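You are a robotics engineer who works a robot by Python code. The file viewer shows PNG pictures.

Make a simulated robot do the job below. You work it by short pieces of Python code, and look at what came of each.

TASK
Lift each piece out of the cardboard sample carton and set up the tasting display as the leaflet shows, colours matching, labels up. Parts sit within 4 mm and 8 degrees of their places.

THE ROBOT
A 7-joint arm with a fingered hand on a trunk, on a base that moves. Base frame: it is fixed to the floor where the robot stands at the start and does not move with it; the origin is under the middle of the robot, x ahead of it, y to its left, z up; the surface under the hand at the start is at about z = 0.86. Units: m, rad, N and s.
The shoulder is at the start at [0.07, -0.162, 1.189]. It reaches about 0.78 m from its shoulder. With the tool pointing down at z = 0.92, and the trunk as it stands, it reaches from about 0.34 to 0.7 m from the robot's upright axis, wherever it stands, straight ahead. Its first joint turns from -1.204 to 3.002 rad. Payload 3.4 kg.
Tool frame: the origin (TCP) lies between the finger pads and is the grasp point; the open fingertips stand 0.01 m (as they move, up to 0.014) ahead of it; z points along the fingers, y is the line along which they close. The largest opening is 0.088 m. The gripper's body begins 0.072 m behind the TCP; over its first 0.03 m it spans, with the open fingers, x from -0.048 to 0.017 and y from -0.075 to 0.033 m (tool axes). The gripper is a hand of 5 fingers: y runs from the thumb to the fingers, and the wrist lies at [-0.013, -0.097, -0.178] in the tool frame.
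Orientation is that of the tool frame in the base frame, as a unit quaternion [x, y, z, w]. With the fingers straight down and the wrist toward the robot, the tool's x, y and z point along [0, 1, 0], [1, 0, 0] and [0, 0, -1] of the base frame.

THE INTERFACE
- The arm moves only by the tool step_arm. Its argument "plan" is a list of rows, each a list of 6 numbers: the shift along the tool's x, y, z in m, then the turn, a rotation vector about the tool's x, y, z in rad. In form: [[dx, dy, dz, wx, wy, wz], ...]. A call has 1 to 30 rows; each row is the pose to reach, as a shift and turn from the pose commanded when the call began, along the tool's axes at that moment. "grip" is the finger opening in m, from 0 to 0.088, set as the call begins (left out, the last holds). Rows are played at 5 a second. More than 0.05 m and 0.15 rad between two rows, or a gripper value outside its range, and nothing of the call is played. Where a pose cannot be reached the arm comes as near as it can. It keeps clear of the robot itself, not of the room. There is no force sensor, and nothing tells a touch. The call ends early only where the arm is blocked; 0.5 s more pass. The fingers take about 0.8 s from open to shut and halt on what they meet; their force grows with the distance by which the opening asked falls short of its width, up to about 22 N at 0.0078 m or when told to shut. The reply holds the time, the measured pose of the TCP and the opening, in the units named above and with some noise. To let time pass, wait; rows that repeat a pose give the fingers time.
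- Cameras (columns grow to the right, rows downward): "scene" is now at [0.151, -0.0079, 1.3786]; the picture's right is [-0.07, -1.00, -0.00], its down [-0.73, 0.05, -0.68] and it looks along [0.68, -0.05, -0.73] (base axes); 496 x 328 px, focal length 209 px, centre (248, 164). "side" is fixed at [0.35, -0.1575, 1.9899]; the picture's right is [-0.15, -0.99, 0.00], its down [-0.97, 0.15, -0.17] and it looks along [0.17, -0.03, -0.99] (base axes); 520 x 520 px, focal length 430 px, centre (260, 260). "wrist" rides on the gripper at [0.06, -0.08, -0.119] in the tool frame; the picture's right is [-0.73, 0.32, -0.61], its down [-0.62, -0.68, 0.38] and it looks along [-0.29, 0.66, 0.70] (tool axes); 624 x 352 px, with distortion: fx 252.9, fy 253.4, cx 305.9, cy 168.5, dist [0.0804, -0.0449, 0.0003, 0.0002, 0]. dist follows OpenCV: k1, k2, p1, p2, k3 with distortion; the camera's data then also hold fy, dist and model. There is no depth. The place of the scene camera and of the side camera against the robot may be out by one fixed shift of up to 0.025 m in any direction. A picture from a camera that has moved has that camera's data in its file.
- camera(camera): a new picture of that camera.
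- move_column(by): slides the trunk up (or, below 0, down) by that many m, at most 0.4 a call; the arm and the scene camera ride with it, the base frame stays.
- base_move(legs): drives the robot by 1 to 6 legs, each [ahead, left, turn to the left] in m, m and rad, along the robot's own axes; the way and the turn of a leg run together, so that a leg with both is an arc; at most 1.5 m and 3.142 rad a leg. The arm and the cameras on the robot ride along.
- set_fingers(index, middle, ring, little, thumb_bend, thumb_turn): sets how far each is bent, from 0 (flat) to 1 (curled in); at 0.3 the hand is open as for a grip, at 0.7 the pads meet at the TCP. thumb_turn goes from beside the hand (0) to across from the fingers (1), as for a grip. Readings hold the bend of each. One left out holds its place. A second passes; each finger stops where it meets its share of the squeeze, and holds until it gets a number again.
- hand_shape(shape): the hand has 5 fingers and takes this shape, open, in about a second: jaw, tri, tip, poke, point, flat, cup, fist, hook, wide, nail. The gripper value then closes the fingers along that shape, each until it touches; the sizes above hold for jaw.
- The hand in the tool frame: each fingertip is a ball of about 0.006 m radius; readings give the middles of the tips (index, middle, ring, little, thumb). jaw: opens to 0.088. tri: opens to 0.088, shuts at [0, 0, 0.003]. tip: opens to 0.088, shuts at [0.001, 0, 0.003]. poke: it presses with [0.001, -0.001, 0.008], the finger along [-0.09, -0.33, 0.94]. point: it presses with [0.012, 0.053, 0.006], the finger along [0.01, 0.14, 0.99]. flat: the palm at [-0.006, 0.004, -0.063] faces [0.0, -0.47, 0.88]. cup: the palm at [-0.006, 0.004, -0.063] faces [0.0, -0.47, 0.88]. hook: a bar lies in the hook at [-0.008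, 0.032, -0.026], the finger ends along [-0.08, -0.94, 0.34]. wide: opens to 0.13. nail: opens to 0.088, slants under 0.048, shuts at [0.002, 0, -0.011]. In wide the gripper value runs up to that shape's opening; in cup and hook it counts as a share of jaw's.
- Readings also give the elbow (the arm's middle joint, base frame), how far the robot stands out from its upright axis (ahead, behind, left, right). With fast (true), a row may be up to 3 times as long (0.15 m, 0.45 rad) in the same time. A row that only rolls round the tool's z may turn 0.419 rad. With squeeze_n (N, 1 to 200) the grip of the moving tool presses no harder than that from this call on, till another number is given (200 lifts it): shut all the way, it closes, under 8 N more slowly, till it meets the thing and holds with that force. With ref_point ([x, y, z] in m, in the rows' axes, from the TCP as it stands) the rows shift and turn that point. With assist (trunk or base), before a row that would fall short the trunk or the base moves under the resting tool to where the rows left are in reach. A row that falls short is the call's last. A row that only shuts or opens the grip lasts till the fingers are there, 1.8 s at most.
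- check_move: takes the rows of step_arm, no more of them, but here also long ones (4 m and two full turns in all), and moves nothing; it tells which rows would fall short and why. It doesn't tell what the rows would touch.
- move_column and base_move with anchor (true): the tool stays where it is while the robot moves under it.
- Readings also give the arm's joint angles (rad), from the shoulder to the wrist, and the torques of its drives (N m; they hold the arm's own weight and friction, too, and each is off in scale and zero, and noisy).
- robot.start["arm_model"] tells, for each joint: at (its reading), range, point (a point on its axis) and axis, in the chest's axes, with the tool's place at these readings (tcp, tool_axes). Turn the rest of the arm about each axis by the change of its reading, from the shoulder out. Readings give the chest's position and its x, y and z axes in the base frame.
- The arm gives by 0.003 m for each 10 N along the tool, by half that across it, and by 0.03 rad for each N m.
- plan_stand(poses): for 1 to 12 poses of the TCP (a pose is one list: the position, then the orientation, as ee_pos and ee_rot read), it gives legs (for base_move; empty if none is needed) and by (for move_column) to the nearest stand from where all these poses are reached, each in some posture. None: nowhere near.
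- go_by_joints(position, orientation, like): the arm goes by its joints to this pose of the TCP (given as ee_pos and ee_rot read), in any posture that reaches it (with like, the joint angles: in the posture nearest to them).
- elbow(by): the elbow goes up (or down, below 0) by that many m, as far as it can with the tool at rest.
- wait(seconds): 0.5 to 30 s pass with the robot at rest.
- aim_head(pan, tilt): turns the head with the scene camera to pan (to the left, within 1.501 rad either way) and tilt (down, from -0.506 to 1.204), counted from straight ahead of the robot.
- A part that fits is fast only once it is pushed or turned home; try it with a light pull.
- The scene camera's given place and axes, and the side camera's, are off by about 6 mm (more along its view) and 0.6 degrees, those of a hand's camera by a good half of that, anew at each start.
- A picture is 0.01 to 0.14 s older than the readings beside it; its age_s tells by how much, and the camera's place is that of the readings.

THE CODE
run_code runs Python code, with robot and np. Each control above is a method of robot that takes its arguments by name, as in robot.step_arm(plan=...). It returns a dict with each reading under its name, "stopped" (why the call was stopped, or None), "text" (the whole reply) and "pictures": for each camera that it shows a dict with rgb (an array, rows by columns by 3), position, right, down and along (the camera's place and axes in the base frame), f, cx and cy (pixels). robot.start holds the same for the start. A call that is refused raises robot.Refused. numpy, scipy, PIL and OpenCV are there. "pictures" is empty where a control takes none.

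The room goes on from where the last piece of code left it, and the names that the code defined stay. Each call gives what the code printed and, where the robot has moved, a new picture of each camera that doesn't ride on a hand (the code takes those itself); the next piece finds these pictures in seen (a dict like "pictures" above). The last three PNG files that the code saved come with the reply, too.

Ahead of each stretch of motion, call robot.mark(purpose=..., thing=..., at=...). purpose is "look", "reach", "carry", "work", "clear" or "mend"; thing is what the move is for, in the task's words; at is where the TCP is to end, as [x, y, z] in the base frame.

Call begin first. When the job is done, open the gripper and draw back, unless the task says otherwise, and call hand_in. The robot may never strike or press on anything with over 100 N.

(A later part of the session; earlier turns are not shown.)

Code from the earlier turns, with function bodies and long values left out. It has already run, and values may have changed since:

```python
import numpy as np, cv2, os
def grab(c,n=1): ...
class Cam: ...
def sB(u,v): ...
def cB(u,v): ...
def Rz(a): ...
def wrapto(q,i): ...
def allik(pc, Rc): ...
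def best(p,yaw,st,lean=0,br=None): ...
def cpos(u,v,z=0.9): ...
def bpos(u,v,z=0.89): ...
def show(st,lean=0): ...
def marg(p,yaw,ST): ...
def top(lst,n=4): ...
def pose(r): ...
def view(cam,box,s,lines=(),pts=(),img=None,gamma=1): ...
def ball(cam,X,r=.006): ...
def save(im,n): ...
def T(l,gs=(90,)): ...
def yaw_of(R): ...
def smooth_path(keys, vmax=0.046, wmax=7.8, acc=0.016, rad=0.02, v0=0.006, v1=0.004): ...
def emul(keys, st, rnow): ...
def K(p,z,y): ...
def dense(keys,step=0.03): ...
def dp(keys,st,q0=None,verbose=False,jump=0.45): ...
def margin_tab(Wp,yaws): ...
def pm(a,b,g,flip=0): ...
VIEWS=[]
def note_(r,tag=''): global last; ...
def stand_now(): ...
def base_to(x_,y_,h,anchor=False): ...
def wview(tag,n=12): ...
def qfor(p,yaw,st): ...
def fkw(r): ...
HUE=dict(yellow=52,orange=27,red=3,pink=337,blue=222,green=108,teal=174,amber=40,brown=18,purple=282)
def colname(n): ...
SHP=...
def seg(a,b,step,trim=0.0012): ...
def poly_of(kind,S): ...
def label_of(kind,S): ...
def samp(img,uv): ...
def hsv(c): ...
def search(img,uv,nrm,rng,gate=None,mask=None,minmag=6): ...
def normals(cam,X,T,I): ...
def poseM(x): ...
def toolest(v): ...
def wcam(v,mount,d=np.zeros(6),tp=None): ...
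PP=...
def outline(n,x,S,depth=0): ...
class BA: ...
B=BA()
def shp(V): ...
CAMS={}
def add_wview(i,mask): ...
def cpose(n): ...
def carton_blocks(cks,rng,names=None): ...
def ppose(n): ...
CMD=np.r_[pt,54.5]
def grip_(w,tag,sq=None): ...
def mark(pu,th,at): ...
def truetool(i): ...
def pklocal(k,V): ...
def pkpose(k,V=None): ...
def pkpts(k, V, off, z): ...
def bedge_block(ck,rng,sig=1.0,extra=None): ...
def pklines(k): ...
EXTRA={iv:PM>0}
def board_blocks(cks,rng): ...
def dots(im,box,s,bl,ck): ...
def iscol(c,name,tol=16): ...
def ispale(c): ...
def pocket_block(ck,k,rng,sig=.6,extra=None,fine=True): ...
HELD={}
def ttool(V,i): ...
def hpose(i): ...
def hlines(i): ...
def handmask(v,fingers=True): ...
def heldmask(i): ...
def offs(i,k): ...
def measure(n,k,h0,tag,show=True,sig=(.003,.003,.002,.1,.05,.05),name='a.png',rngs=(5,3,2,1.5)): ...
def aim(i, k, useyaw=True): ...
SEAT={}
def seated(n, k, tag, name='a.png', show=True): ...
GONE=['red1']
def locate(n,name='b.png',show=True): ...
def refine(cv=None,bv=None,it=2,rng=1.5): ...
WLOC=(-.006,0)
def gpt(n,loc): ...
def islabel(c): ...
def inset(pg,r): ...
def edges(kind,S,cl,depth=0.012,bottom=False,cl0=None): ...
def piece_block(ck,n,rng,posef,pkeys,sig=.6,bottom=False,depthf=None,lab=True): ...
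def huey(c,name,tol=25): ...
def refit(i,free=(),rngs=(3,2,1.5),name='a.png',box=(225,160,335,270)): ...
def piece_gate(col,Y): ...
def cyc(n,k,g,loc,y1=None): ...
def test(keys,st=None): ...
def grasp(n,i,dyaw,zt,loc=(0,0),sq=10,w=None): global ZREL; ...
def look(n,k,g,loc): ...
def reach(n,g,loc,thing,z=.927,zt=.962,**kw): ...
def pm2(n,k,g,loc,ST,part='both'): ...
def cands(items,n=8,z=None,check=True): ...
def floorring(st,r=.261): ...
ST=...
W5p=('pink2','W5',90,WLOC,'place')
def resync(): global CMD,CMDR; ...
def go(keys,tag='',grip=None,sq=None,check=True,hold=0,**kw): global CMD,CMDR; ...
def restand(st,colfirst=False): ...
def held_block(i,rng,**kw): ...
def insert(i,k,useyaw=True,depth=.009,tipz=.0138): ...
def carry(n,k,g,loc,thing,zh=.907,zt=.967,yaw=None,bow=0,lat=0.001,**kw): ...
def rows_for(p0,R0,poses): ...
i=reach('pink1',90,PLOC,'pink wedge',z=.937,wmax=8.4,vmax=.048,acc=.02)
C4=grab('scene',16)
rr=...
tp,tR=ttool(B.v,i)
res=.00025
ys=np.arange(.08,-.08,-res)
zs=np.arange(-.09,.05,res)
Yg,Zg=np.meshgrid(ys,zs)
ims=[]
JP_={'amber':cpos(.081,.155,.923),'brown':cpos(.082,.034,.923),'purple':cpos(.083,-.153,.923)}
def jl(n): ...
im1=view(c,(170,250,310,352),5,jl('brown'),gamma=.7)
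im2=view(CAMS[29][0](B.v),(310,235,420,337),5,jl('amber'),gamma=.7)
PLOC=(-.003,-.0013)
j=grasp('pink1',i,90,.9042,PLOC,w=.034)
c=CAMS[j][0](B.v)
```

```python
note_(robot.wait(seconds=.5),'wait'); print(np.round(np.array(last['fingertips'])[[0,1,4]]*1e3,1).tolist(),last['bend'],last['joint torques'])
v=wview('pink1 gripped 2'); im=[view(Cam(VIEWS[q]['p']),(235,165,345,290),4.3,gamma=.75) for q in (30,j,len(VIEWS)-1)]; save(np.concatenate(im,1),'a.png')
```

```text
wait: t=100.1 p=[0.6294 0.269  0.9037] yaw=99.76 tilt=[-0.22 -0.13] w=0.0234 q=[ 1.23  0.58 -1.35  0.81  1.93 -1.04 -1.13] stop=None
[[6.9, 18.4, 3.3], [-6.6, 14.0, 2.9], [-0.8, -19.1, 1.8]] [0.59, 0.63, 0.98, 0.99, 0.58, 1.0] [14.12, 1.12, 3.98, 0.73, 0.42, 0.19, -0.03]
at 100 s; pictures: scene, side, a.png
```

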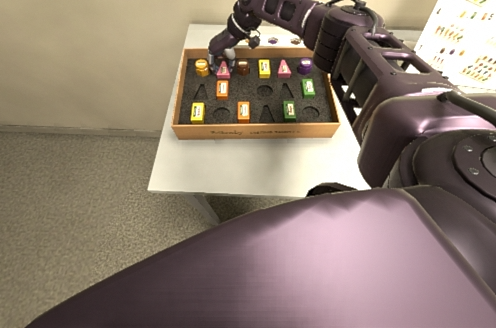

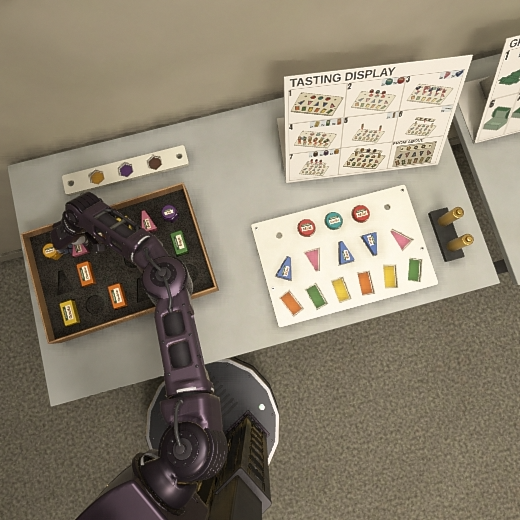

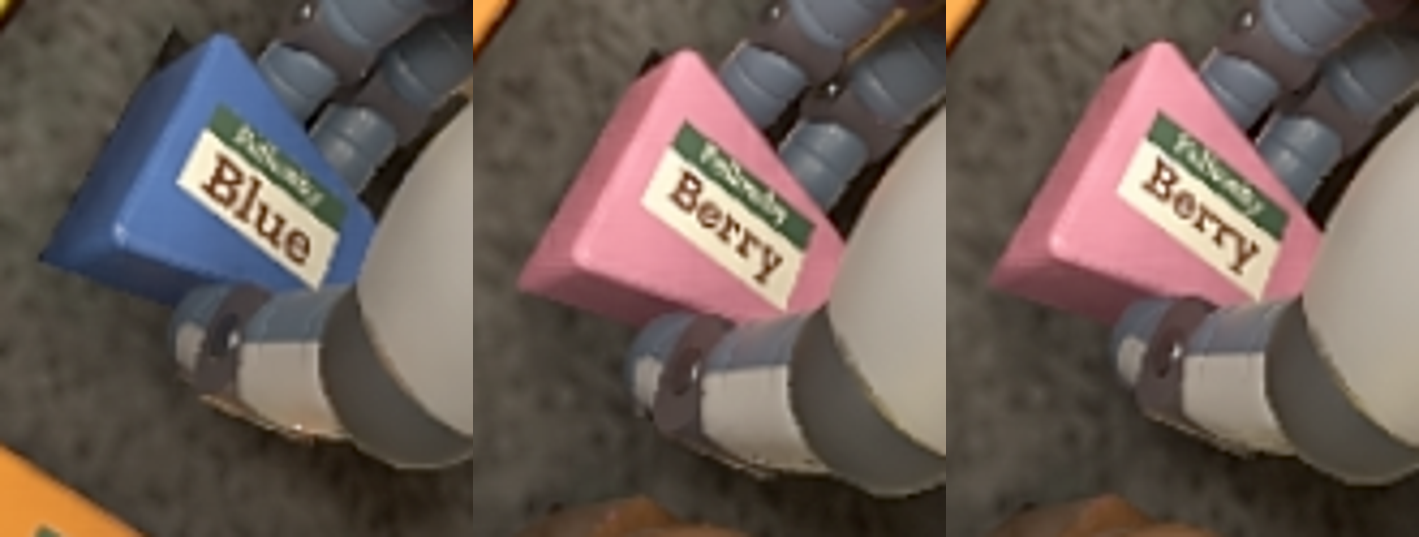

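```python
i=carry('pink1','W2',90,(-.003,0),'pink wedge',yaw=np.degrees(pkpose('W2')[3])+90-360+.9,zt=.973,wmax=8.4,vmax=.048,acc=.02)
```

```text
carry: t=106.4 p=[ 0.5042 -0.3306  0.907 ] yaw=-82.78 tilt=[-0.35  0.09] w=0.0228 q=[ 0.76  1.87 -1.55  1.78  1.   -1.14  2.32] stop=None
   rows 26 ee-cmd [-1.4 -1.7  0. ] fk-cmd [-0.2 -1.1 -0.2] dyaw 0.23 chest z 1.2219
view 37: h [-2.3 -3.5  1.1] [-90.3   0.6   0.2] n 36 res 0.07 | d [-2.  -0.6  0.7 -0.7  2.1  0. ] n 172 res 0.14
   pocket-piece mm [  4.19   0.45 -10.17] dyaw -0.81 tilt [-0.1 -0.4] true-cmd [-3.5 -1.8  0.5]
   tips [[7.8, 18.6, 2.4], [-7.5, 13.8, 3.7], [-0.8, -19.1, 1.8]]
at 106 s; pictures: scene, side, a.png
```

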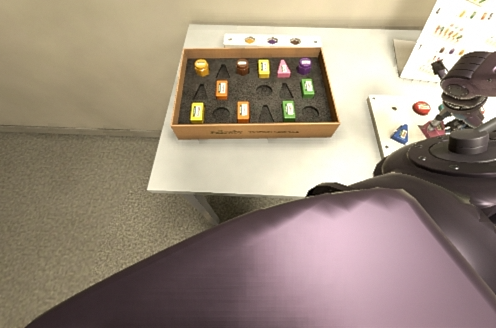

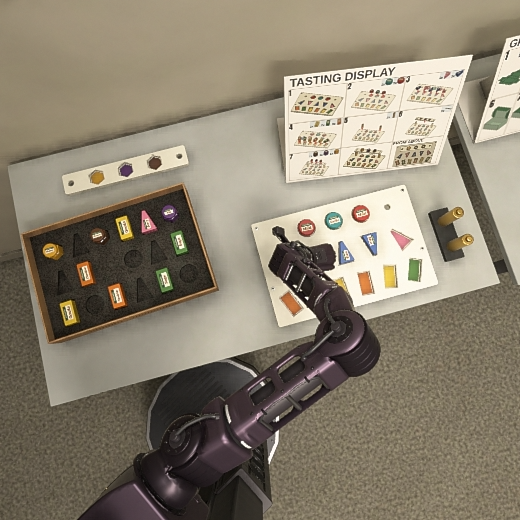

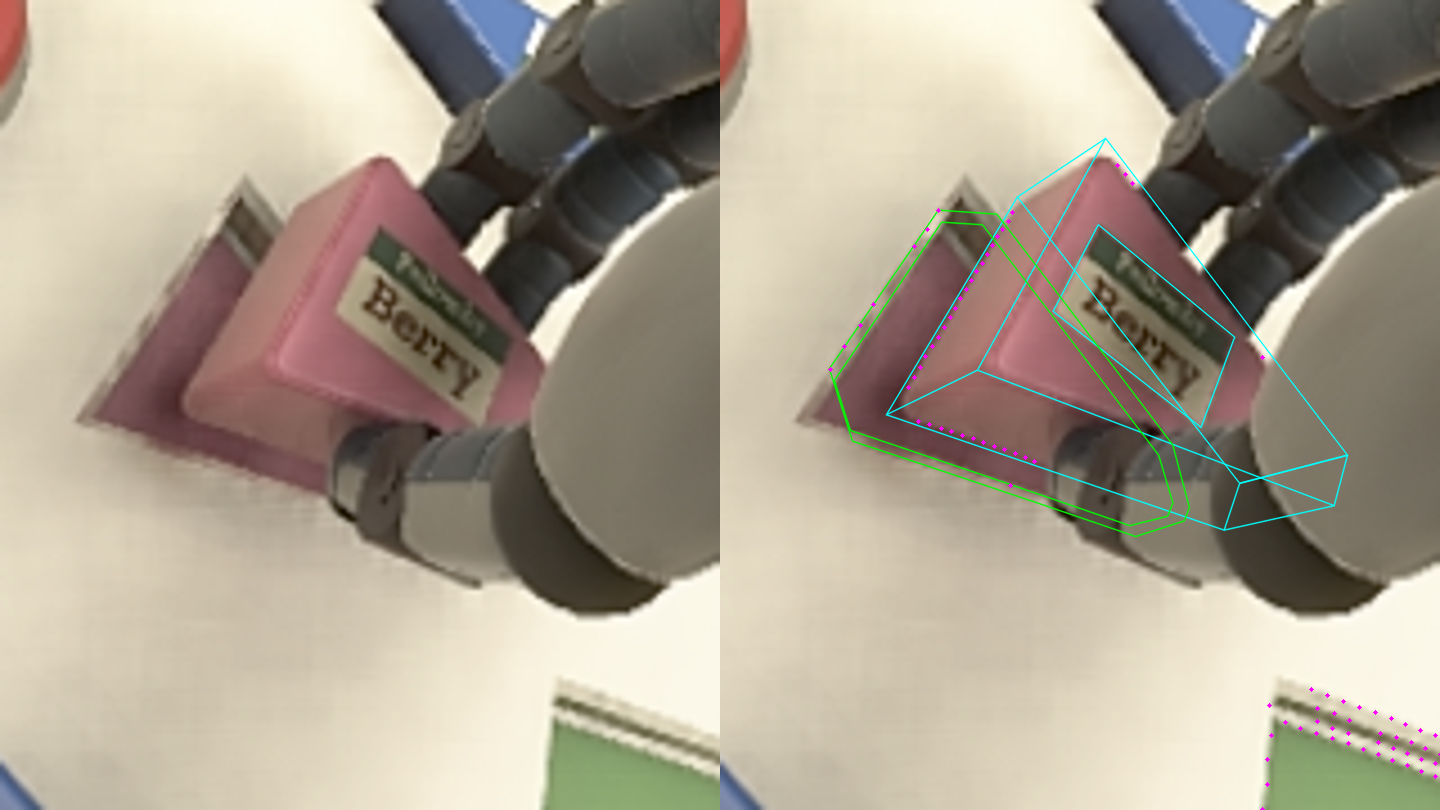

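```python
HUE['pink']=350
def islabel(c):
    h=hsv(c); white=(h[...,1]<.45)&(h[...,2]>.2)&(((h[...,0]>25)&(h[...,0]<80))|(h[...,1]<.2)); grn=(h[...,0]>70)&(h[...,0]<175)&(h[...,2]<.6); return white|grn
def remeasure(i,k,name='a.png'):
    refit(i,rngs=(3,2,1.5),name=name); EXTRA[i]=heldmask(i)|handmask(VIEWS[i]); d=B.prior['d%d'%i]; B.prior['d%d'%i]=(d[0],np.array([.0015]*3+[.002]*3))
    for rng in (2,1.5):
        bb=board_blocks([i],rng)
        for it in range(2): rr=B.step(bb,['d%d'%i])
    B.prior['d%d'%i]=d; bot,t,dy,tilt=offs(i,k); print([(b[0].n,len(b[0].ob)) for b in bb],B.v['d%d'%i]*1e3,'pocket-piece',np.round((t[:3]-bot)*1e3,2),round(dy,2),np.round(tilt,1))
    c=CAMS[i][0](B.v); box=(0,0,624,352); save(dots(view(c,box,2,gamma=.75),box,2,bb,i),'b.png')
remeasure(i,'W2')
```

```text
37 h [-2.22 -3.71  0.82] [-90.5    0.88   0.48] sd [0.23 0.14 0.31] [0.34 0.31 0.38] [(np.int64(0), 28, -0.02), (np.int64(1), 30, -0.13), (np.int64(2), 38, 0.03), (np.int64(3), 32, 0.01)] []
[('W2', 22), ('W5', 37), ('B2', 77), ('B3', 10), ('B6', 6), ('edge', 33)] [-2.0643 -0.6475  0.7347 -0.5034  1.9136 -0.2581] pocket-piece [ 4.26  0.5  -9.87] -0.63 [-0.4 -0.7]
at 106 s; pictures: a.png, b.png
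```

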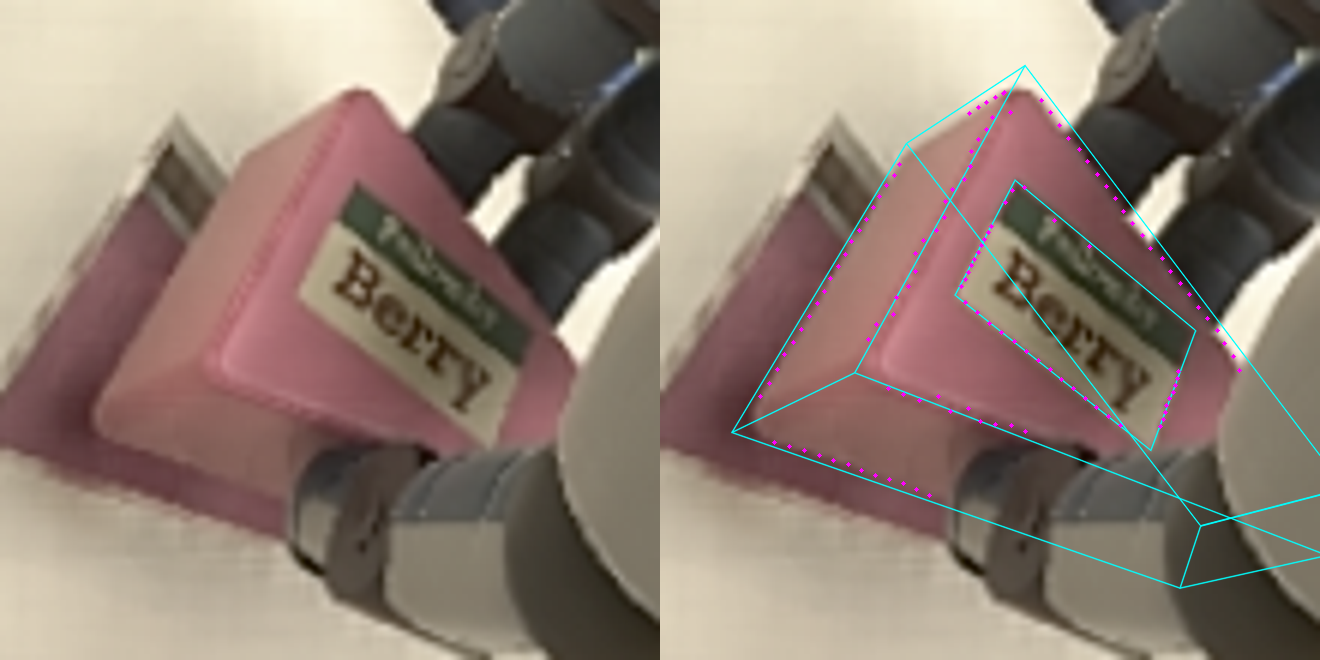

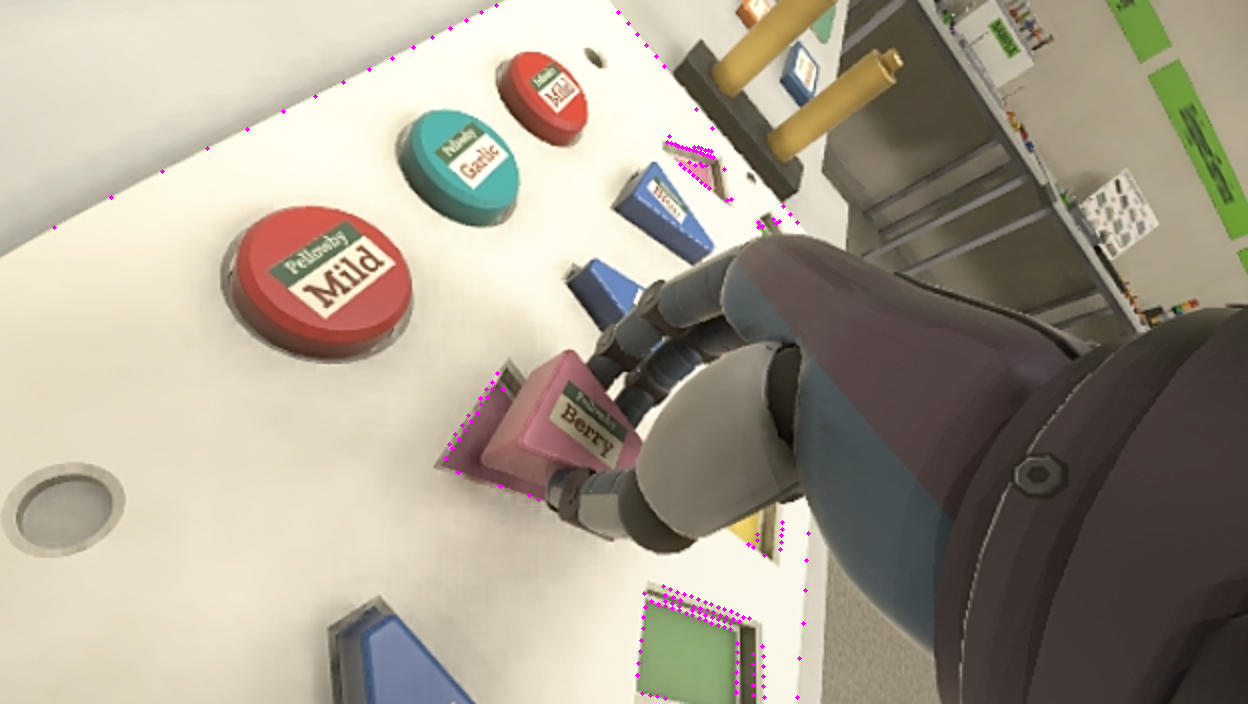

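```python
def rim(i,k,useyaw=True):
    a,zb=aim(i,k,useyaw); dz=CMD[2]-a[2]
    go([a+[0,0,.0035+(dz-.0035)*.4,0],a+[0,0,.0035,0]],'rim',vmax=.008,rad=.003,v0=.005,v1=.003)
    return measure(HELD[i],k,B.v['h%d'%i],HELD[i]+' at rim',sig=(.002,.002,.0005,.05,.03,.03),show=False,rngs=(2,1.5))
def place(i,k,thing,w,useyaw=True,depth=.0088):
    n=HELD[i]; bot,t,dy,tilt=offs(i,k); assert np.abs(tilt).max()<4 and np.linalg.norm((t[:3]-bot)[:2])<.008
    if np.linalg.norm((t[:3]-bot)[:2])>.003 or (useyaw and abs(dy)>2.5): i=rim(i,k,useyaw)
    insert(i,k,useyaw,depth)
    mark('clear',thing,CMD[:3]); grip_(w,'open'); seated(n,k,n+' seated')
    hp=SEAT[k][1]; assert abs(hp[2]-pkpose(k)[2]-(.012 if k[0]=='R' else .014))<.0018,'not flat'
place(i,'W2','pink wedge',.036)
PLOC=(-.004,.001)
i=reach('pink2',90,PLOC,'pink wedge',z=.932,wmax=8.4,vmax=.048,acc=.02)
```

```text
rim: t=107.3 p=[ 0.5087 -0.3288  0.9019] yaw=-83.46 tilt=[0. 0.] w=0.0228 q=[ 0.76  1.84 -1.55  1.76  1.   -1.14  2.33] stop=None
   rows 2 ee-cmd [-1.1 -0.3  1.3] fk-cmd [0.8 0.4 0.2] dyaw 0.07 chest z 1.2219
view 38: h [-2.2 -3.7  0.7] [-90.4   1.1   0.4] n 129 res 0.08 | d [-2.  -0.6  0.  -0.9  2.1 -0.1] n 155 res 0.13
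   pocket-piece mm [-1.42 -1.25 -3.6 ] dyaw 0.08 tilt [-0.9 -0.6] true-cmd [-2.4 -0.5  0.8]
in: t=108.1 p=[ 0.5086 -0.3298  0.8886] yaw=-83.46 tilt=[0. 0.] w=0.0228 q=[ 0.75  1.82 -1.58  1.74  0.98 -1.12  2.36] stop=None
   rows 2 ee-cmd [ 0.2 -0.1  0.4] fk-cmd [ 0.7 -0.1  0. ] dyaw -0.1 chest z 1.2219
   dtorque [-0.03 -0.34  0.09 -0.08  0.04 -0.07 -0.02] planned depth 8.8
view 39: h [-2.  -3.9  0.5] [-90.7   0.7   0.2] n 102 res 0.09 | d [-2.  -0.7  0.6 -1.   1.5 -0.4] n 153 res 0.13
   pocket-piece mm [-0.17  0.48  9.07] dyaw 0.35 tilt [-0.6 -0.2] true-cmd [-1.9 -0.7  0.7]
open: t=109.4 p=[ 0.5084 -0.3296  0.8888] yaw=-83.46 tilt=[0. 0.] w=0.0363 q=[ 0.75  1.82 -1.58  1.74  0.98 -1.12  2.36] stop=None
   tips [[7.5, 23.2, 3.6], [-6.9, 24.2, 3.4], [-1.0, -24.4, 1.6]] [0.54, 0.54, 0.97, 0.98, 0.53, 1.0]
   seated pink1 in W2: top-pocket mm [ 0.96 -0.1  13.98] dyaw -0.77 tilt [ 0.1 -0. ] n 120
hover: t=115.6 p=[0.6618 0.0883 0.9322] yaw=99.87 tilt=[0.23 0.02] w=0.0362 q=[ 1.05  0.94 -1.    0.94  1.88 -1.31 -1.33] stop=None
   rows 26 ee-cmd [-0.4 -0.1  0.2] fk-cmd [-0.5 -0.4 -1.4] dyaw 0.16 chest z 1.2213
view 41: pink2 [0.6661 0.0881 0.9052] 9.4 d [-0.8  0.9 -0.1  2.   1.4  0.2] true-cmd [-1.   0.7 -0.5] n [('yellow2', 90), ('pink2', 122), ('orange2', 91), ('green2', 157), ('orange1', 34), ('green1', 133)] res 0.16
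at 116 s; pictures: scene, side, c.png, a.png, b.png
```

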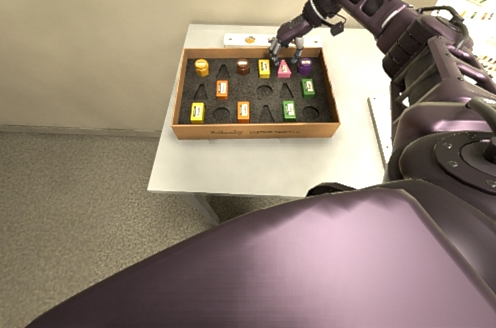

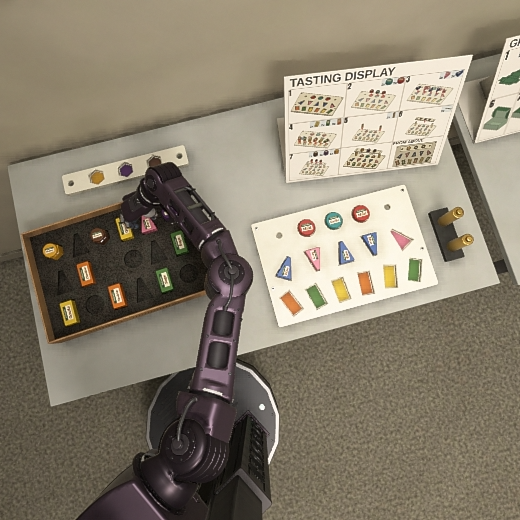

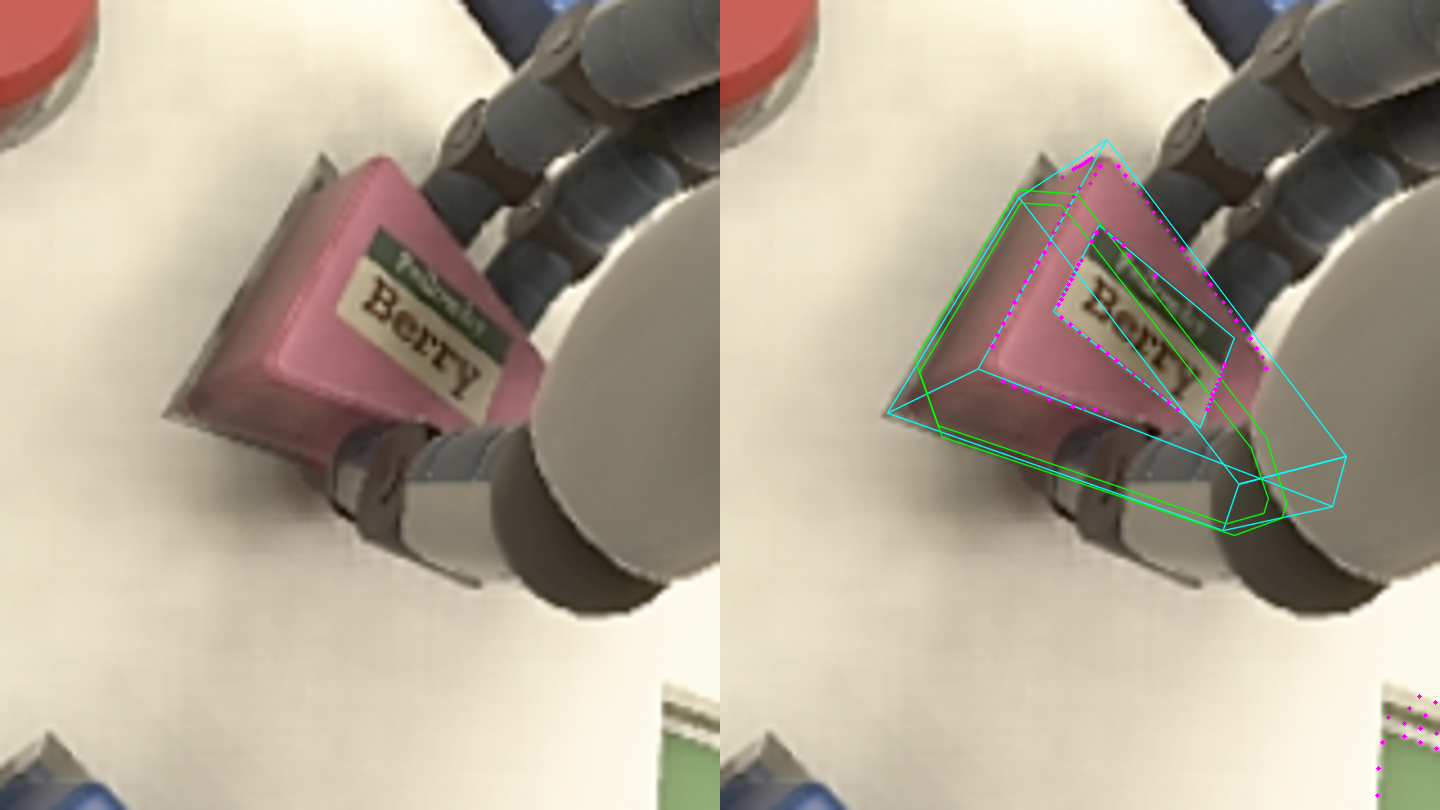

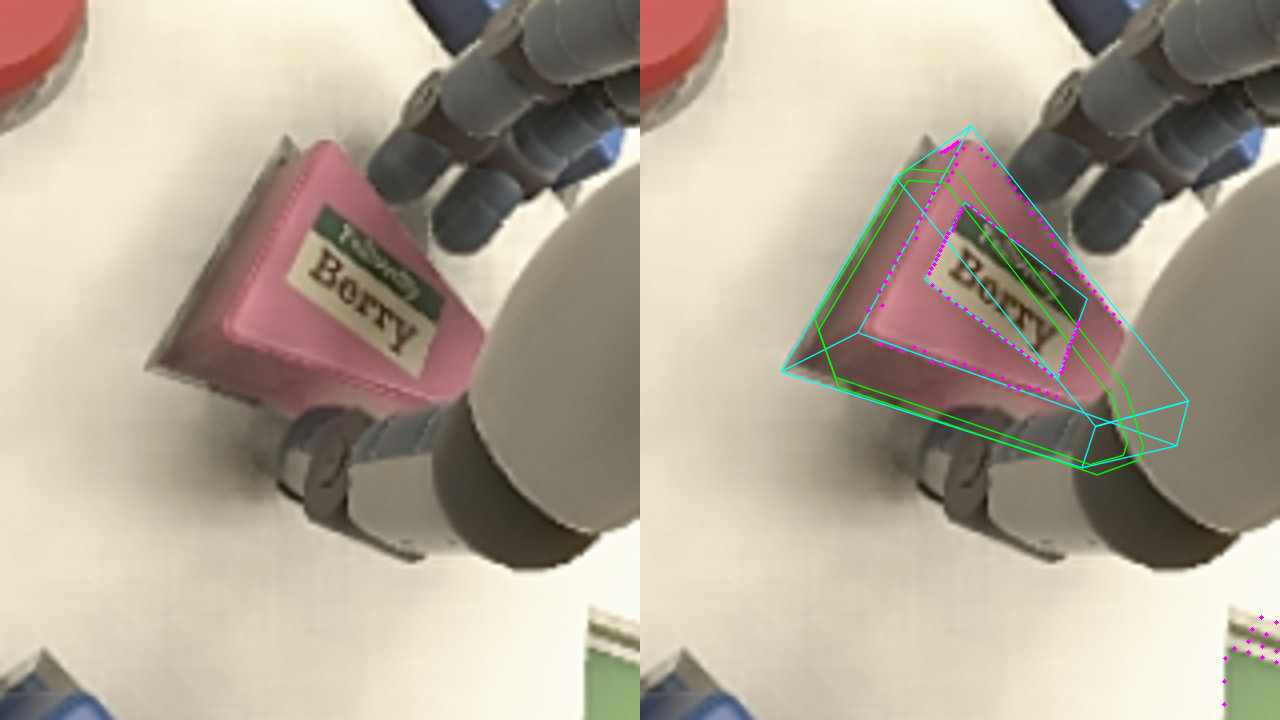

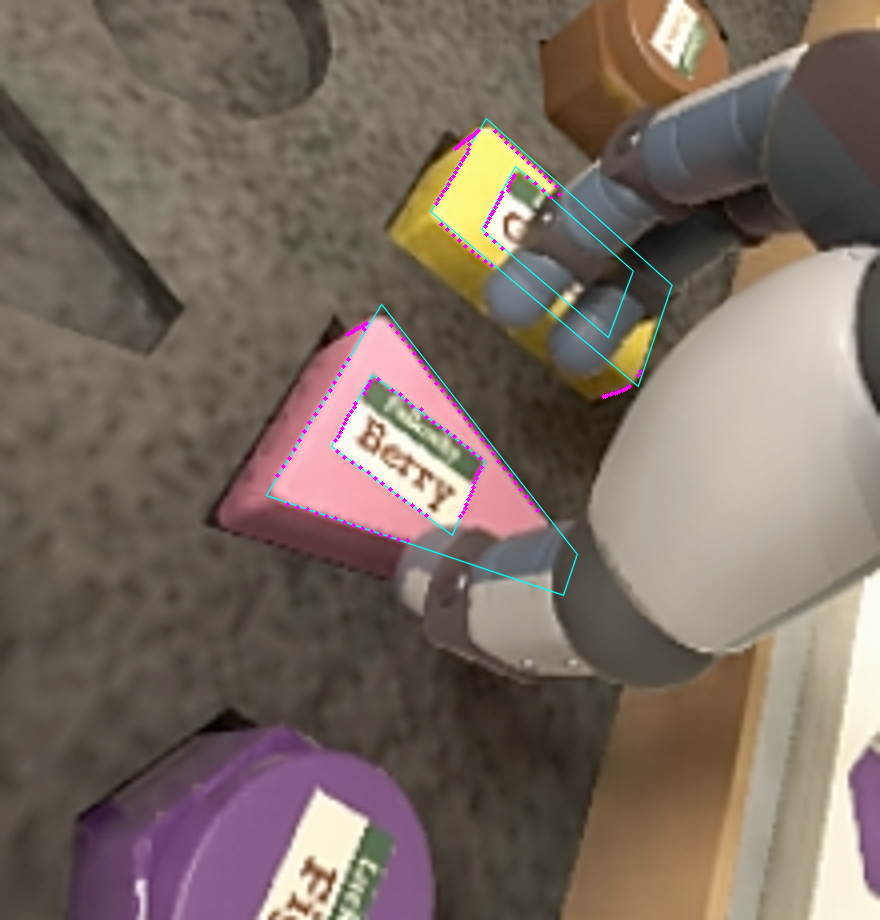

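```python
def grip_(w,tag,sq=None,n=1):
    a={} if sq is None else dict(squeeze_n=sq)
    t0=last['time_s']; r=robot.step_arm(plan=[[0,0,0,0,0,0]]*n,grip=float(w),**a); note_(r,tag)
    if w==0 and r['time_s']-t0<1.15: r=note_(robot.wait(seconds=.5),'settle')
    print('   tips',np.round(np.array(r['fingertips'])[[0,1,4]]*1e3,1).tolist(),r['bend']); return r
j=grasp('pink2',i,90,.9042,PLOC)
import itertools
BL=(0,0); bars=['green1','green2','yellow1','yellow2','orange1','orange2']; PKB=dict(green=('B2','B6'),yellow=('B3','B5'),orange=('B1','B4'))
Mpick={n:pm2(n,PKB[colname(n)][0],90,BL,ST,'pick') for n in bars}; Mplace={k:pm2(c_+'1',k,90,BL,ST,'place') for c_,ks in PKB.items() for k in ks}
Mboth={(n,k):pm2(n,k,90,BL,ST,'both') for n in bars for k in PKB[colname(n)]}
MW5=pm2(*W5p[:4],ST,'place')
def plan(th):
    bits=lambda m:int.from_bytes(np.packbits(m>th).tobytes(),'big')
    bp={n:bits(m) for n,m in Mpick.items()}; bl_={n:bits(m) for n,m in Mplace.items()}; bb={n:bits(m) for n,m in Mboth.items()}; w5=bits(MW5); out=[]
    for asg in itertools.product((0,1),repeat=3):
        A={}
        for (c_,ks),f in zip(PKB.items(),asg): A[c_+'1']=ks[f]; A[c_+'2']=ks[1-f]
        for pr in itertools.permutations(bars):
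            cur=w5; segs=[['W5']]
            for n in pr:
                if cur&bb[n,A[n]]: cur&=bb[n,A[n]]; segs[-1].append((n,A[n]))
                elif cur&bp[n]: segs[-1].append(n); cur=bl_[A[n]]; segs.append([A[n]])
                elif bb[n,A[n]]: cur=bb[n,A[n]]; segs.append([(n,A[n])])
                else: segs.append([n]); segs.append([A[n]]); cur=bl_[A[n]]
            out.append(segs)
    n=min(map(len,out)); return [o for o in out if len(o)==n]
def segm(sg): return np.min([MW5 if e=='W5' else Mboth[e] if isinstance(e,tuple) else Mpick[e] if e in Mpick else Mplace[e] for e in sg],0)
for th in (.05,.1,.14,.18):
    o=plan(th); seen_={}; 
    for sgs in o:
        key=tuple(frozenset(s) for s in sgs)
        if key not in seen_: seen_[key]=(min(segm(s).max() for s in sgs),sgs)
    bs=sorted(seen_.values(),key=lambda a:-a[0])[:2]; print(th,len(o[0]))
    for m,sgs in bs: print('   ',[(s,np.round(ST[segm(s).argmax()],2).tolist(),round(segm(s).max(),2)) for s in sgs])
c=CAMS[37][0](B.v); save(view(c,(330,0,470,105),9,gamma=.9),'a.png')
```

```text
down: t=116.6 p=[0.665  0.0864 0.903 ] yaw=99.29 tilt=[0.1  0.12] w=0.0362 q=[ 1.01  0.9  -0.99  0.86  1.88 -1.28 -1.39] stop=None
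   rows 3 ee-cmd [ 2.  -1.3 -1.3] fk-cmd [ 0.9 -1.3 -1.3] dyaw 0.07 chest z 1.2213
   dtorque [ 0.03  0.33 -0.27  0.32 -0.03 -0.08 -0.02]
shut: t=117.7 p=[0.6649 0.0863 0.9032] yaw=99.29 tilt=[0.1  0.12] w=0.0253 q=[ 1.01  0.9  -0.99  0.86  1.88 -1.28 -1.39] stop=None
settle: t=118.2 p=[0.6649 0.0861 0.903 ] yaw=99.29 tilt=[0.1  0.12] w=0.0241 q=[ 1.01  0.9  -0.99  0.86  1.88 -1.28 -1.39] stop=None
   tips [[6.7, 17.9, 3.4], [-8.1, 13.7, 3.1], [0.2, -20.5, 1.6]] [0.59, 0.63, 0.97, 0.98, 0.58, 1.0]
   gripped: true [0.6638 0.0874 0.9044] true-cmd [ 0.8 -0.3  0.1] zrel 0.8 sd 0.13
0.05 3
    [(['W5', 'yellow2'], [0.14, -0.17, 0.4, 1.22], np.float64(0.06)), (['B5', ('green1', 'B2'), ('green2', 'B6')], [0.12, -0.1, -0.2, 1.27], np.float64(0.25)), ([('yellow1', 'B3'), ('orange1', 'B1'), ('orange2', 'B4')], [0.12, 0.03, -0.0, 1.32], np.float64(0.13))]
    [(['W5', 'yellow2'], [0.14, -0.17, 0.4, 1.22], np.float64(0.06)), (['B5', ('green1', 'B2'), ('green2', 'B6'), ('orange1', 'B1')], [0.12, -0.07, -0.1, 1.27], np.float64(0.13)), ([('yellow1', 'B3'), ('orange2', 'B4')], [0.12, 0.03, -0.0, 1.32], np.float64(0.13))]
0.1 4
    [(['W5', ('green1', 'B2')], [0.14, -0.25, 0.3, 1.37], np.float64(0.25)), (['yellow2'], [0.14, -0.17, 0.9, 1.27], np.float64(0.7)), (['B3', ('orange1', 'B1'), ('orange2', 'B4'), 'yellow1'], [0.12, 0.03, -0.0, 1.32], np.float64(0.15)), (['B5', ('green2', 'B6')], [0.12, -0.1, -0.2, 1.27], np.float64(0.25))]
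    [(['W5'], [0.16, -0.5, 0.2, 1.37], np.float64(0.67)), (['yellow2'], [0.14, -0.17, 0.9, 1.27], np.float64(0.7)), (['B3', ('green1', 'B2'), ('orange1', 'B1'), ('orange2', 'B4'), 'yellow1'], [0.12, 0.03, -0.0, 1.32], np.float64(0.15)), (['B5', ('green2', 'B6')], [0.12, -0.1, -0.2, 1.27], np.float64(0.25))]
0.14 4
    [(['W5', ('green1', 'B2')], [0.14, -0.25, 0.3, 1.37], np.float64(0.25)), (['yellow2'], [0.14, -0.17, 0.9, 1.27], np.float64(0.7)), (['B3', ('orange1', 'B1'), ('orange2', 'B4'), 'yellow1'], [0.12, 0.03, -0.0, 1.32], np.float64(0.15)), (['B5', ('green2', 'B6')], [0.12, -0.1, -0.2, 1.27], np.float64(0.25))]
    [(['W5'], [0.16, -0.5, 0.2, 1.37], np.float64(0.67)), (['yellow2'], [0.14, -0.17, 0.9, 1.27], np.float64(0.7)), (['B3', ('green1', 'B2'), ('orange1', 'B1'), ('orange2', 'B4'), 'yellow1'], [0.12, 0.03, -0.0, 1.32], np.float64(0.15)), (['B5', ('green2', 'B6')], [0.12, -0.1, -0.2, 1.27], np.float64(0.25))]
0.18 5
    [(['W5'], [0.16, -0.5, 0.2, 1.37], np.float64(0.67)), (['yellow2'], [0.14, -0.17, 0.9, 1.27], np.float64(0.7)), (['B3', ('green2', 'B2'), ('orange1', 'B4')], [0.12, -0.02, -0.1, 1.32], np.float64(0.27)), ([('orange2', 'B1'), 'yellow1'], [0.08, 0.1, -0.0, 1.32], np.float64(0.28)), (['B5', ('green1', 'B6')], [0.08, -0.12, -0.1, 1.27], np.float64(0.29))]
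    [(['W5'], [0.16, -0.5, 0.2, 1.37], np.float64(0.67)), ([('orange2', 'B1'), 'yellow1'], [0.08, 0.1, -0.0, 1.32], np.float64(0.28)), (['B5', ('green1', 'B6')], [0.08, -0.12, -0.1, 1.27], np.float64(0.29)), (['yellow2'], [0.14, -0.17, 0.9, 1.27], np.float64(0.7)), (['B3', ('green2', 'B2'), ('orange1', 'B4')], [0.12, -0.02, -0.1, 1.32], np.float64(0.27))]
at 118 s; pictures: scene, side, a.png
```

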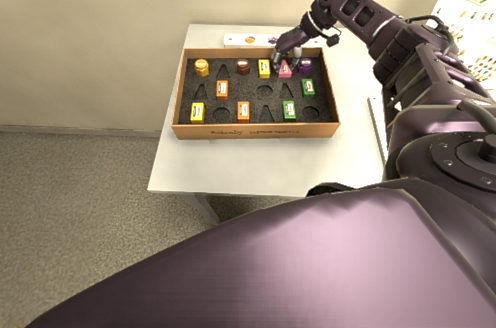

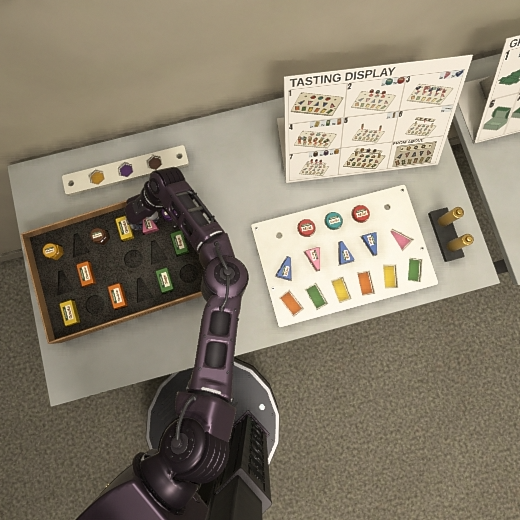

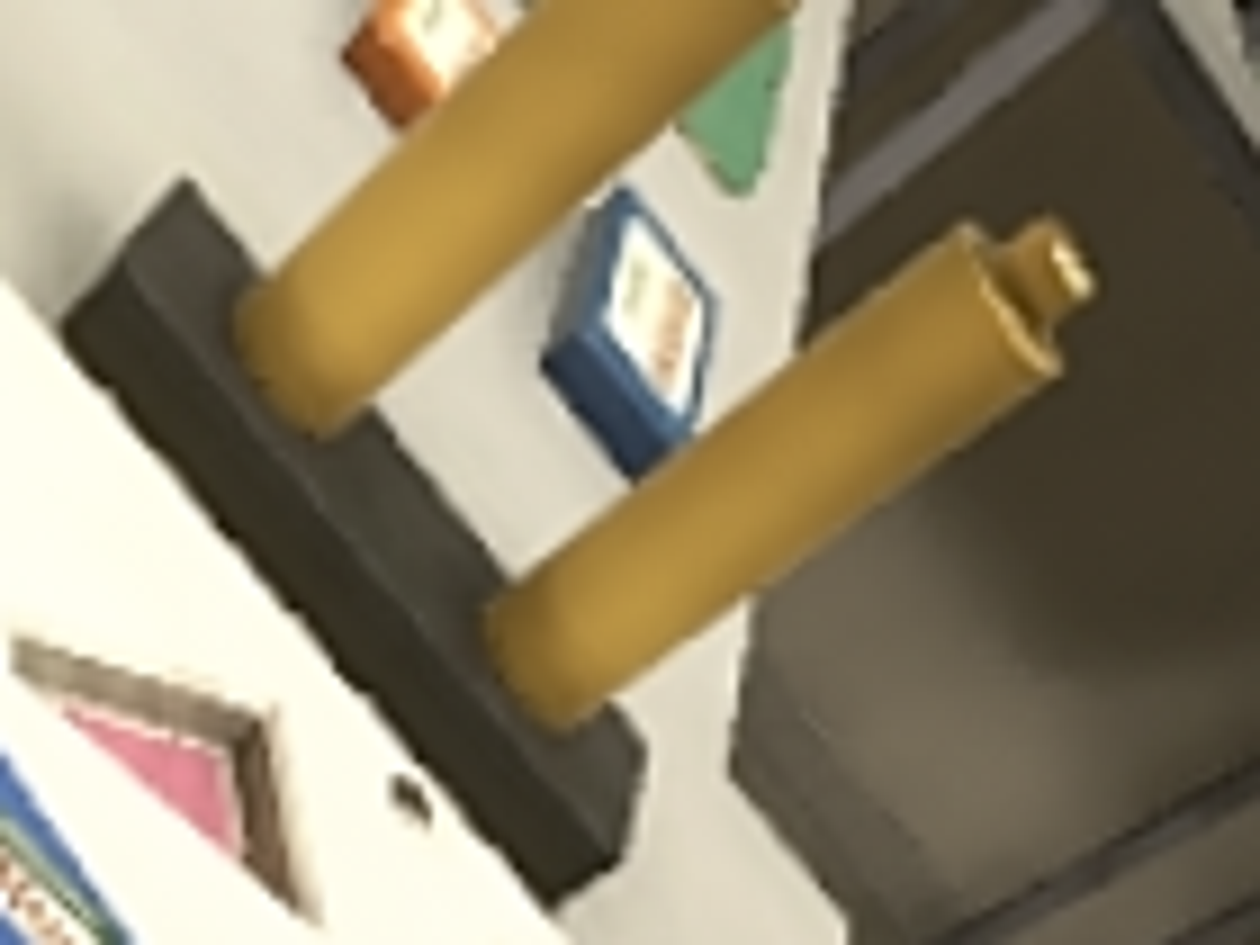

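```python
def tri_(obs):
    A=np.zeros((3,3)); b=np.zeros(3)
    for c,uv,w in obs:
        d=c.ray(np.array(uv,float)); M=(np.eye(3)-np.outer(d,d))*w; A+=M; b+=M@c.pos
    X=np.linalg.solve(A,b); return X,[np.round(c.proj(X)-uv,2) for c,uv,w in obs]
c37=CAMS[37][0](B.v); cs_=CAMS['s'][0](B.v); cc0=CAMS['c'][0](B.v)
print('post2 tip',tri_([(c37,(449.1,28.7),1),(cs_,sB(1145,345),1)]))
print('post1 tip',tri_([(cc0,cB(1175,72),1),(cs_,sB(1096,208),1)]))
print('bases',c37.onz(np.array([[390.6,72.8],[363.9,40.6]]),.876), cs_.onz(np.array([sB(1062,382),sB(1017,254)]),.876))
for sg in (['W5',('green1','B2')],['W5',('green1','B2'),'green2'],['yellow2'],[('yellow2','B3')],[('yellow2','B3'),('orange1','B4')],['B3',('orange1','B1'),('orange2','B4'),'yellow1'],['B3',('orange1','B4'),('orange2','B1'),'yellow1'],['B5',('green2','B6')]):
    m=segm(sg); print(sg,[(np.round(ST[k],3).tolist(),round(float(m[k]),2)) for z in (1.27,1.32) for k in [np.argmax(np.where(np.abs(ST[:,3]-z)<.01,m,-9))]])
```

```text
post2 tip (array([ 0.4817, -0.6869,  0.9726]), [array([-0.01, -0.03]), array([-0.  ,  0.02])])
post1 tip (array([ 0.5552, -0.6833,  0.9623]), [array([1.  , 0.32]), array([-0.71, -0.59])])
bases [[ 0.4808 -0.6955  0.876 ]
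 [ 0.5496 -0.6866  0.876 ]] [[ 0.4823 -0.69    0.876 ]
 [ 0.5532 -0.6822  0.876 ]]
['W5', ('green1', 'B2')] [([0.12, -0.275, 0.2, 1.27], 0.19), ([0.12, -0.25, 0.2, 1.32], 0.24)]
['W5', ('green1', 'B2'), 'green2'] [([0.14, -0.25, 0.1, 1.27], 0.17), ([0.14, -0.225, 0.2, 1.32], 0.21)]
['yellow2'] [([0.14, -0.175, 0.9, 1.27], 0.7), ([0.12, 0.0, 0.6, 1.32], 0.69)]
[('yellow2', 'B3')] [([0.08, 0.075, 0.2, 1.27], 0.05), ([0.1, 0.05, 0.2, 1.32], 0.07)]
[('yellow2', 'B3'), ('orange1', 'B4')] [([0.12, 0.0, 0.1, 1.27], 0.02), ([0.12, 0.025, 0.2, 1.32], 0.01)]
['B3', ('orange1', 'B1'), ('orange2', 'B4'), 'yellow1'] [([0.08, 0.025, -0.0, 1.27], 0.09), ([0.12, 0.025, -0.0, 1.32], 0.15)]
['B3', ('orange1', 'B4'), ('orange2', 'B1'), 'yellow1'] [([0.08, 0.025, -0.0, 1.27], 0.09), ([0.12, 0.025, -0.0, 1.32], 0.15)]
['B5', ('green2', 'B6')] [([0.12, -0.1, -0.2, 1.27], 0.25), ([0.12, -0.1, -0.1, 1.32], 0.23)]
at 118 s; pictures: none, as the robot has not moved
```

```python
stA=(0.12,-0.25,0.2,1.32)
def toworld(p,yaw,stfrom,stto):
    # pose that rides to (p,yaw) when the base goes from stfrom to stto
    q=Rz(stto[2]).T@(np.array([p[0],p[1],0])-[stto[0],stto[1],0]); w=Rz(stfrom[2])@q+[stfrom[0],stfrom[1],0]
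    return w[:2],yaw+np.degrees(stfrom[2]-stto[2])
t=pkpose('W5'); y1=np.degrees(t[3])+90+.7; p1=t[:2]+(Rz(t[3])@[-.003,-.001,0])[:2]
print(test(cyc('pink2','W5',90,WLOC)[4:]+cyc('green1','B2',90,BL),stA))
mark('carry','pink wedge',[p1[0],p1[1],.889]); GONE.append('pink2')
note_(robot.move_column(by=.098),'col'); resync()
pw,yw=toworld(p1,y1,stand_now(),stA); print(pw,yw)
go([[pw[0],pw[1],.985,yw]],'draw in')
restand(stA)
go([[p1[0],p1[1],.95,y1],[p1[0],p1[1],.907,y1]],'down',rad=.02,vmax=.03)
i=look('pink2','W5',90,(-.003,0))
```

```text
every row is in reach
col: t=119.9 p=[0.6642 0.0876 1.001 ] yaw=99.29 tilt=[0.1  0.12] w=0.021 q=[ 1.02  0.91 -1.01  0.86  1.89 -1.27 -1.4 ] stop=None
[ 0.5114 -0.056 ] 149.6983546334215
draw in: t=122.4 p=[ 0.5085 -0.0579  0.9867] yaw=149.49 tilt=[-0.09 -0.31] w=0.021 q=[ 1.13  1.38 -1.58  1.46  2.14 -1.41 -2.1 ] stop=None
   rows 10 ee-cmd [-2.9 -1.9  1.7] fk-cmd [-2.4 -0.4  1.8] dyaw -0.18 chest z 1.3179
base: t=125.3 p=[ 0.5212 -0.5562  0.987 ] yaw=126.72 tilt=[-0.36  0.  ] w=0.0214 q=[ 1.13  1.38 -1.58  1.46  2.14 -1.41 -2.11] stop=None
  stand (0.124, -0.2419, 0.207, 1.318)
down: t=126.8 p=[ 0.5274 -0.5621  0.906 ] yaw=126.83 tilt=[ 0.14 -0.07] w=0.0221 q=[ 0.96  1.22 -1.6   1.21  2.18 -1.3  -2.3 ] stop=None
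   rows 5 ee-cmd [ 1.8  0.3 -1. ] fk-cmd [ 1.2 -0.   0.6] dyaw -0.12 chest z 1.3195
view 43: h [-2.3 -2.3  0.8] [-91.3   0.9   1. ] n 152 res 0.12 | d [-1.   2.5 -0.2  0.7  1.5  0.4] n 401 res 0.17
   pocket-piece mm [-1.78  0.6  -8.64] dyaw 0.69 tilt [0.  1.3] true-cmd [ 0.4  3.  -0.6]
   tips [[6.8, 17.5, 2.4], [-8.3, 11.8, 2.8], [0.9, -19.4, 1.8]]
at 127 s; pictures: scene, side, a.png
```

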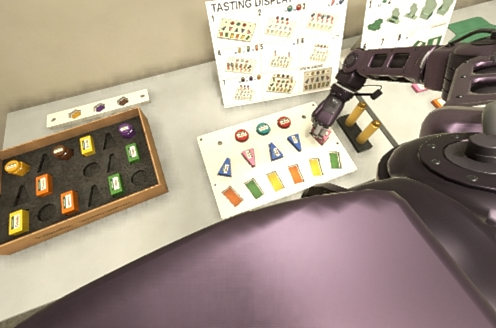

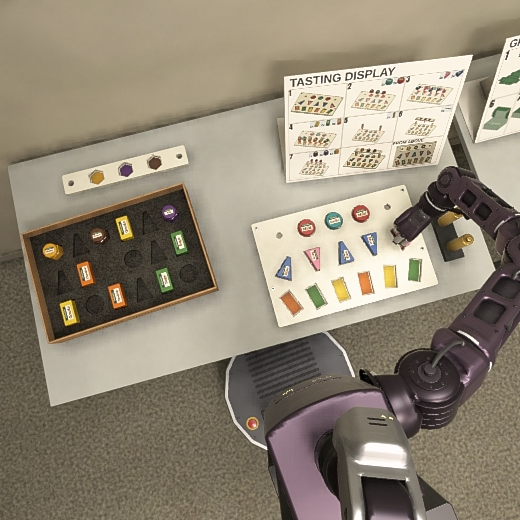

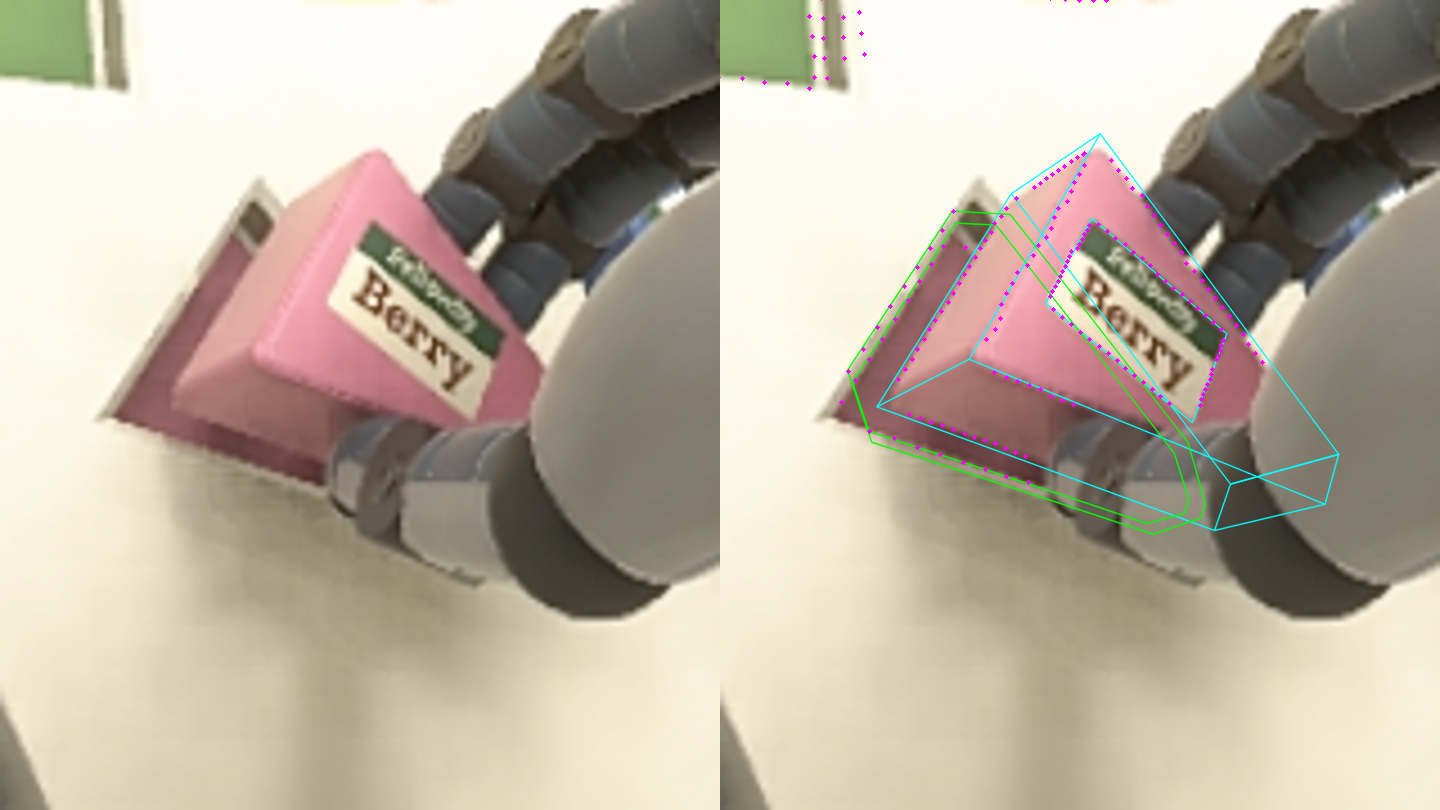

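```python
place(i,'W5','pink wedge',.042)
i=reach('green1',90,BL,'green bar')
C5=grab('scene',16); save(view(Cam(C5),(205,0,355,112),8,gamma=1.5),'c.png')
```

```text
in: t=127.8 p=[ 0.5245 -0.5598  0.8898] yaw=127.34 tilt=[0.07 0.15] w=0.021 q=[ 0.92  1.18 -1.6   1.16  2.19 -1.28 -2.34] stop=None
   rows 3 ee-cmd [0.7 2.  0.2] fk-cmd [0.8 0.8 0.5] dyaw -0.32 chest z 1.3195
   dtorque [ 0.57 -0.29 -0.07  0.31  0.16  0.   -0.02] planned depth 8.8
view 44: h [-2.5 -2.6  0.5] [-91.5  -0.2   0.2] n 121 res 0.12 | d [-0.3  1.9 -0.2 -0.7  1.3 -0.3] n 346 res 0.19
   pocket-piece mm [-0.58 -1.42  8.58] dyaw 0.33 tilt [-0.3 -0. ] true-cmd [ 0.5  3.8 -0.1]
open: t=129.3 p=[ 0.5244 -0.5595  0.89  ] yaw=127.34 tilt=[-0.04  0.11] w=0.042 q=[ 0.92  1.18 -1.6   1.16  2.19 -1.28 -2.34] stop=None
   tips [[6.8, 26.8, 3.7], [-6.7, 26.1, 3.6], [0.2, -27.5, 3.7]] [0.51, 0.51, 0.96, 0.97, 0.51, 1.0]
   seated pink2 in W5: top-pocket mm [ 0.13  0.68 14.3 ] dyaw 0.19 tilt [ 0.1 -0. ] n 138
hover: t=133.5 p=[0.5069 0.0609 0.9281] yaw=99.52 tilt=[-0.22 -0.13] w=0.042 q=[ 1.1  -0.09 -1.64  1.07  1.44 -0.73 -0.45] stop=None
   rows 19 ee-cmd [0.1 0.9 1.1] fk-cmd [-1.1  0.9 -0.4] dyaw -0.12 chest z 1.317
view 46: green1 [0.5068 0.06   0.9051] 9.7 d [-0.   1.   0.2  0.6  0.5 -0.1] true-cmd [-0.6  2.   0.4] n [('green2', 16), ('yellow1', 86), ('orange1', 64), ('green1', 125)] res 0.15
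at 134 s; pictures: scene, side, a.png, b.png, c.png
```

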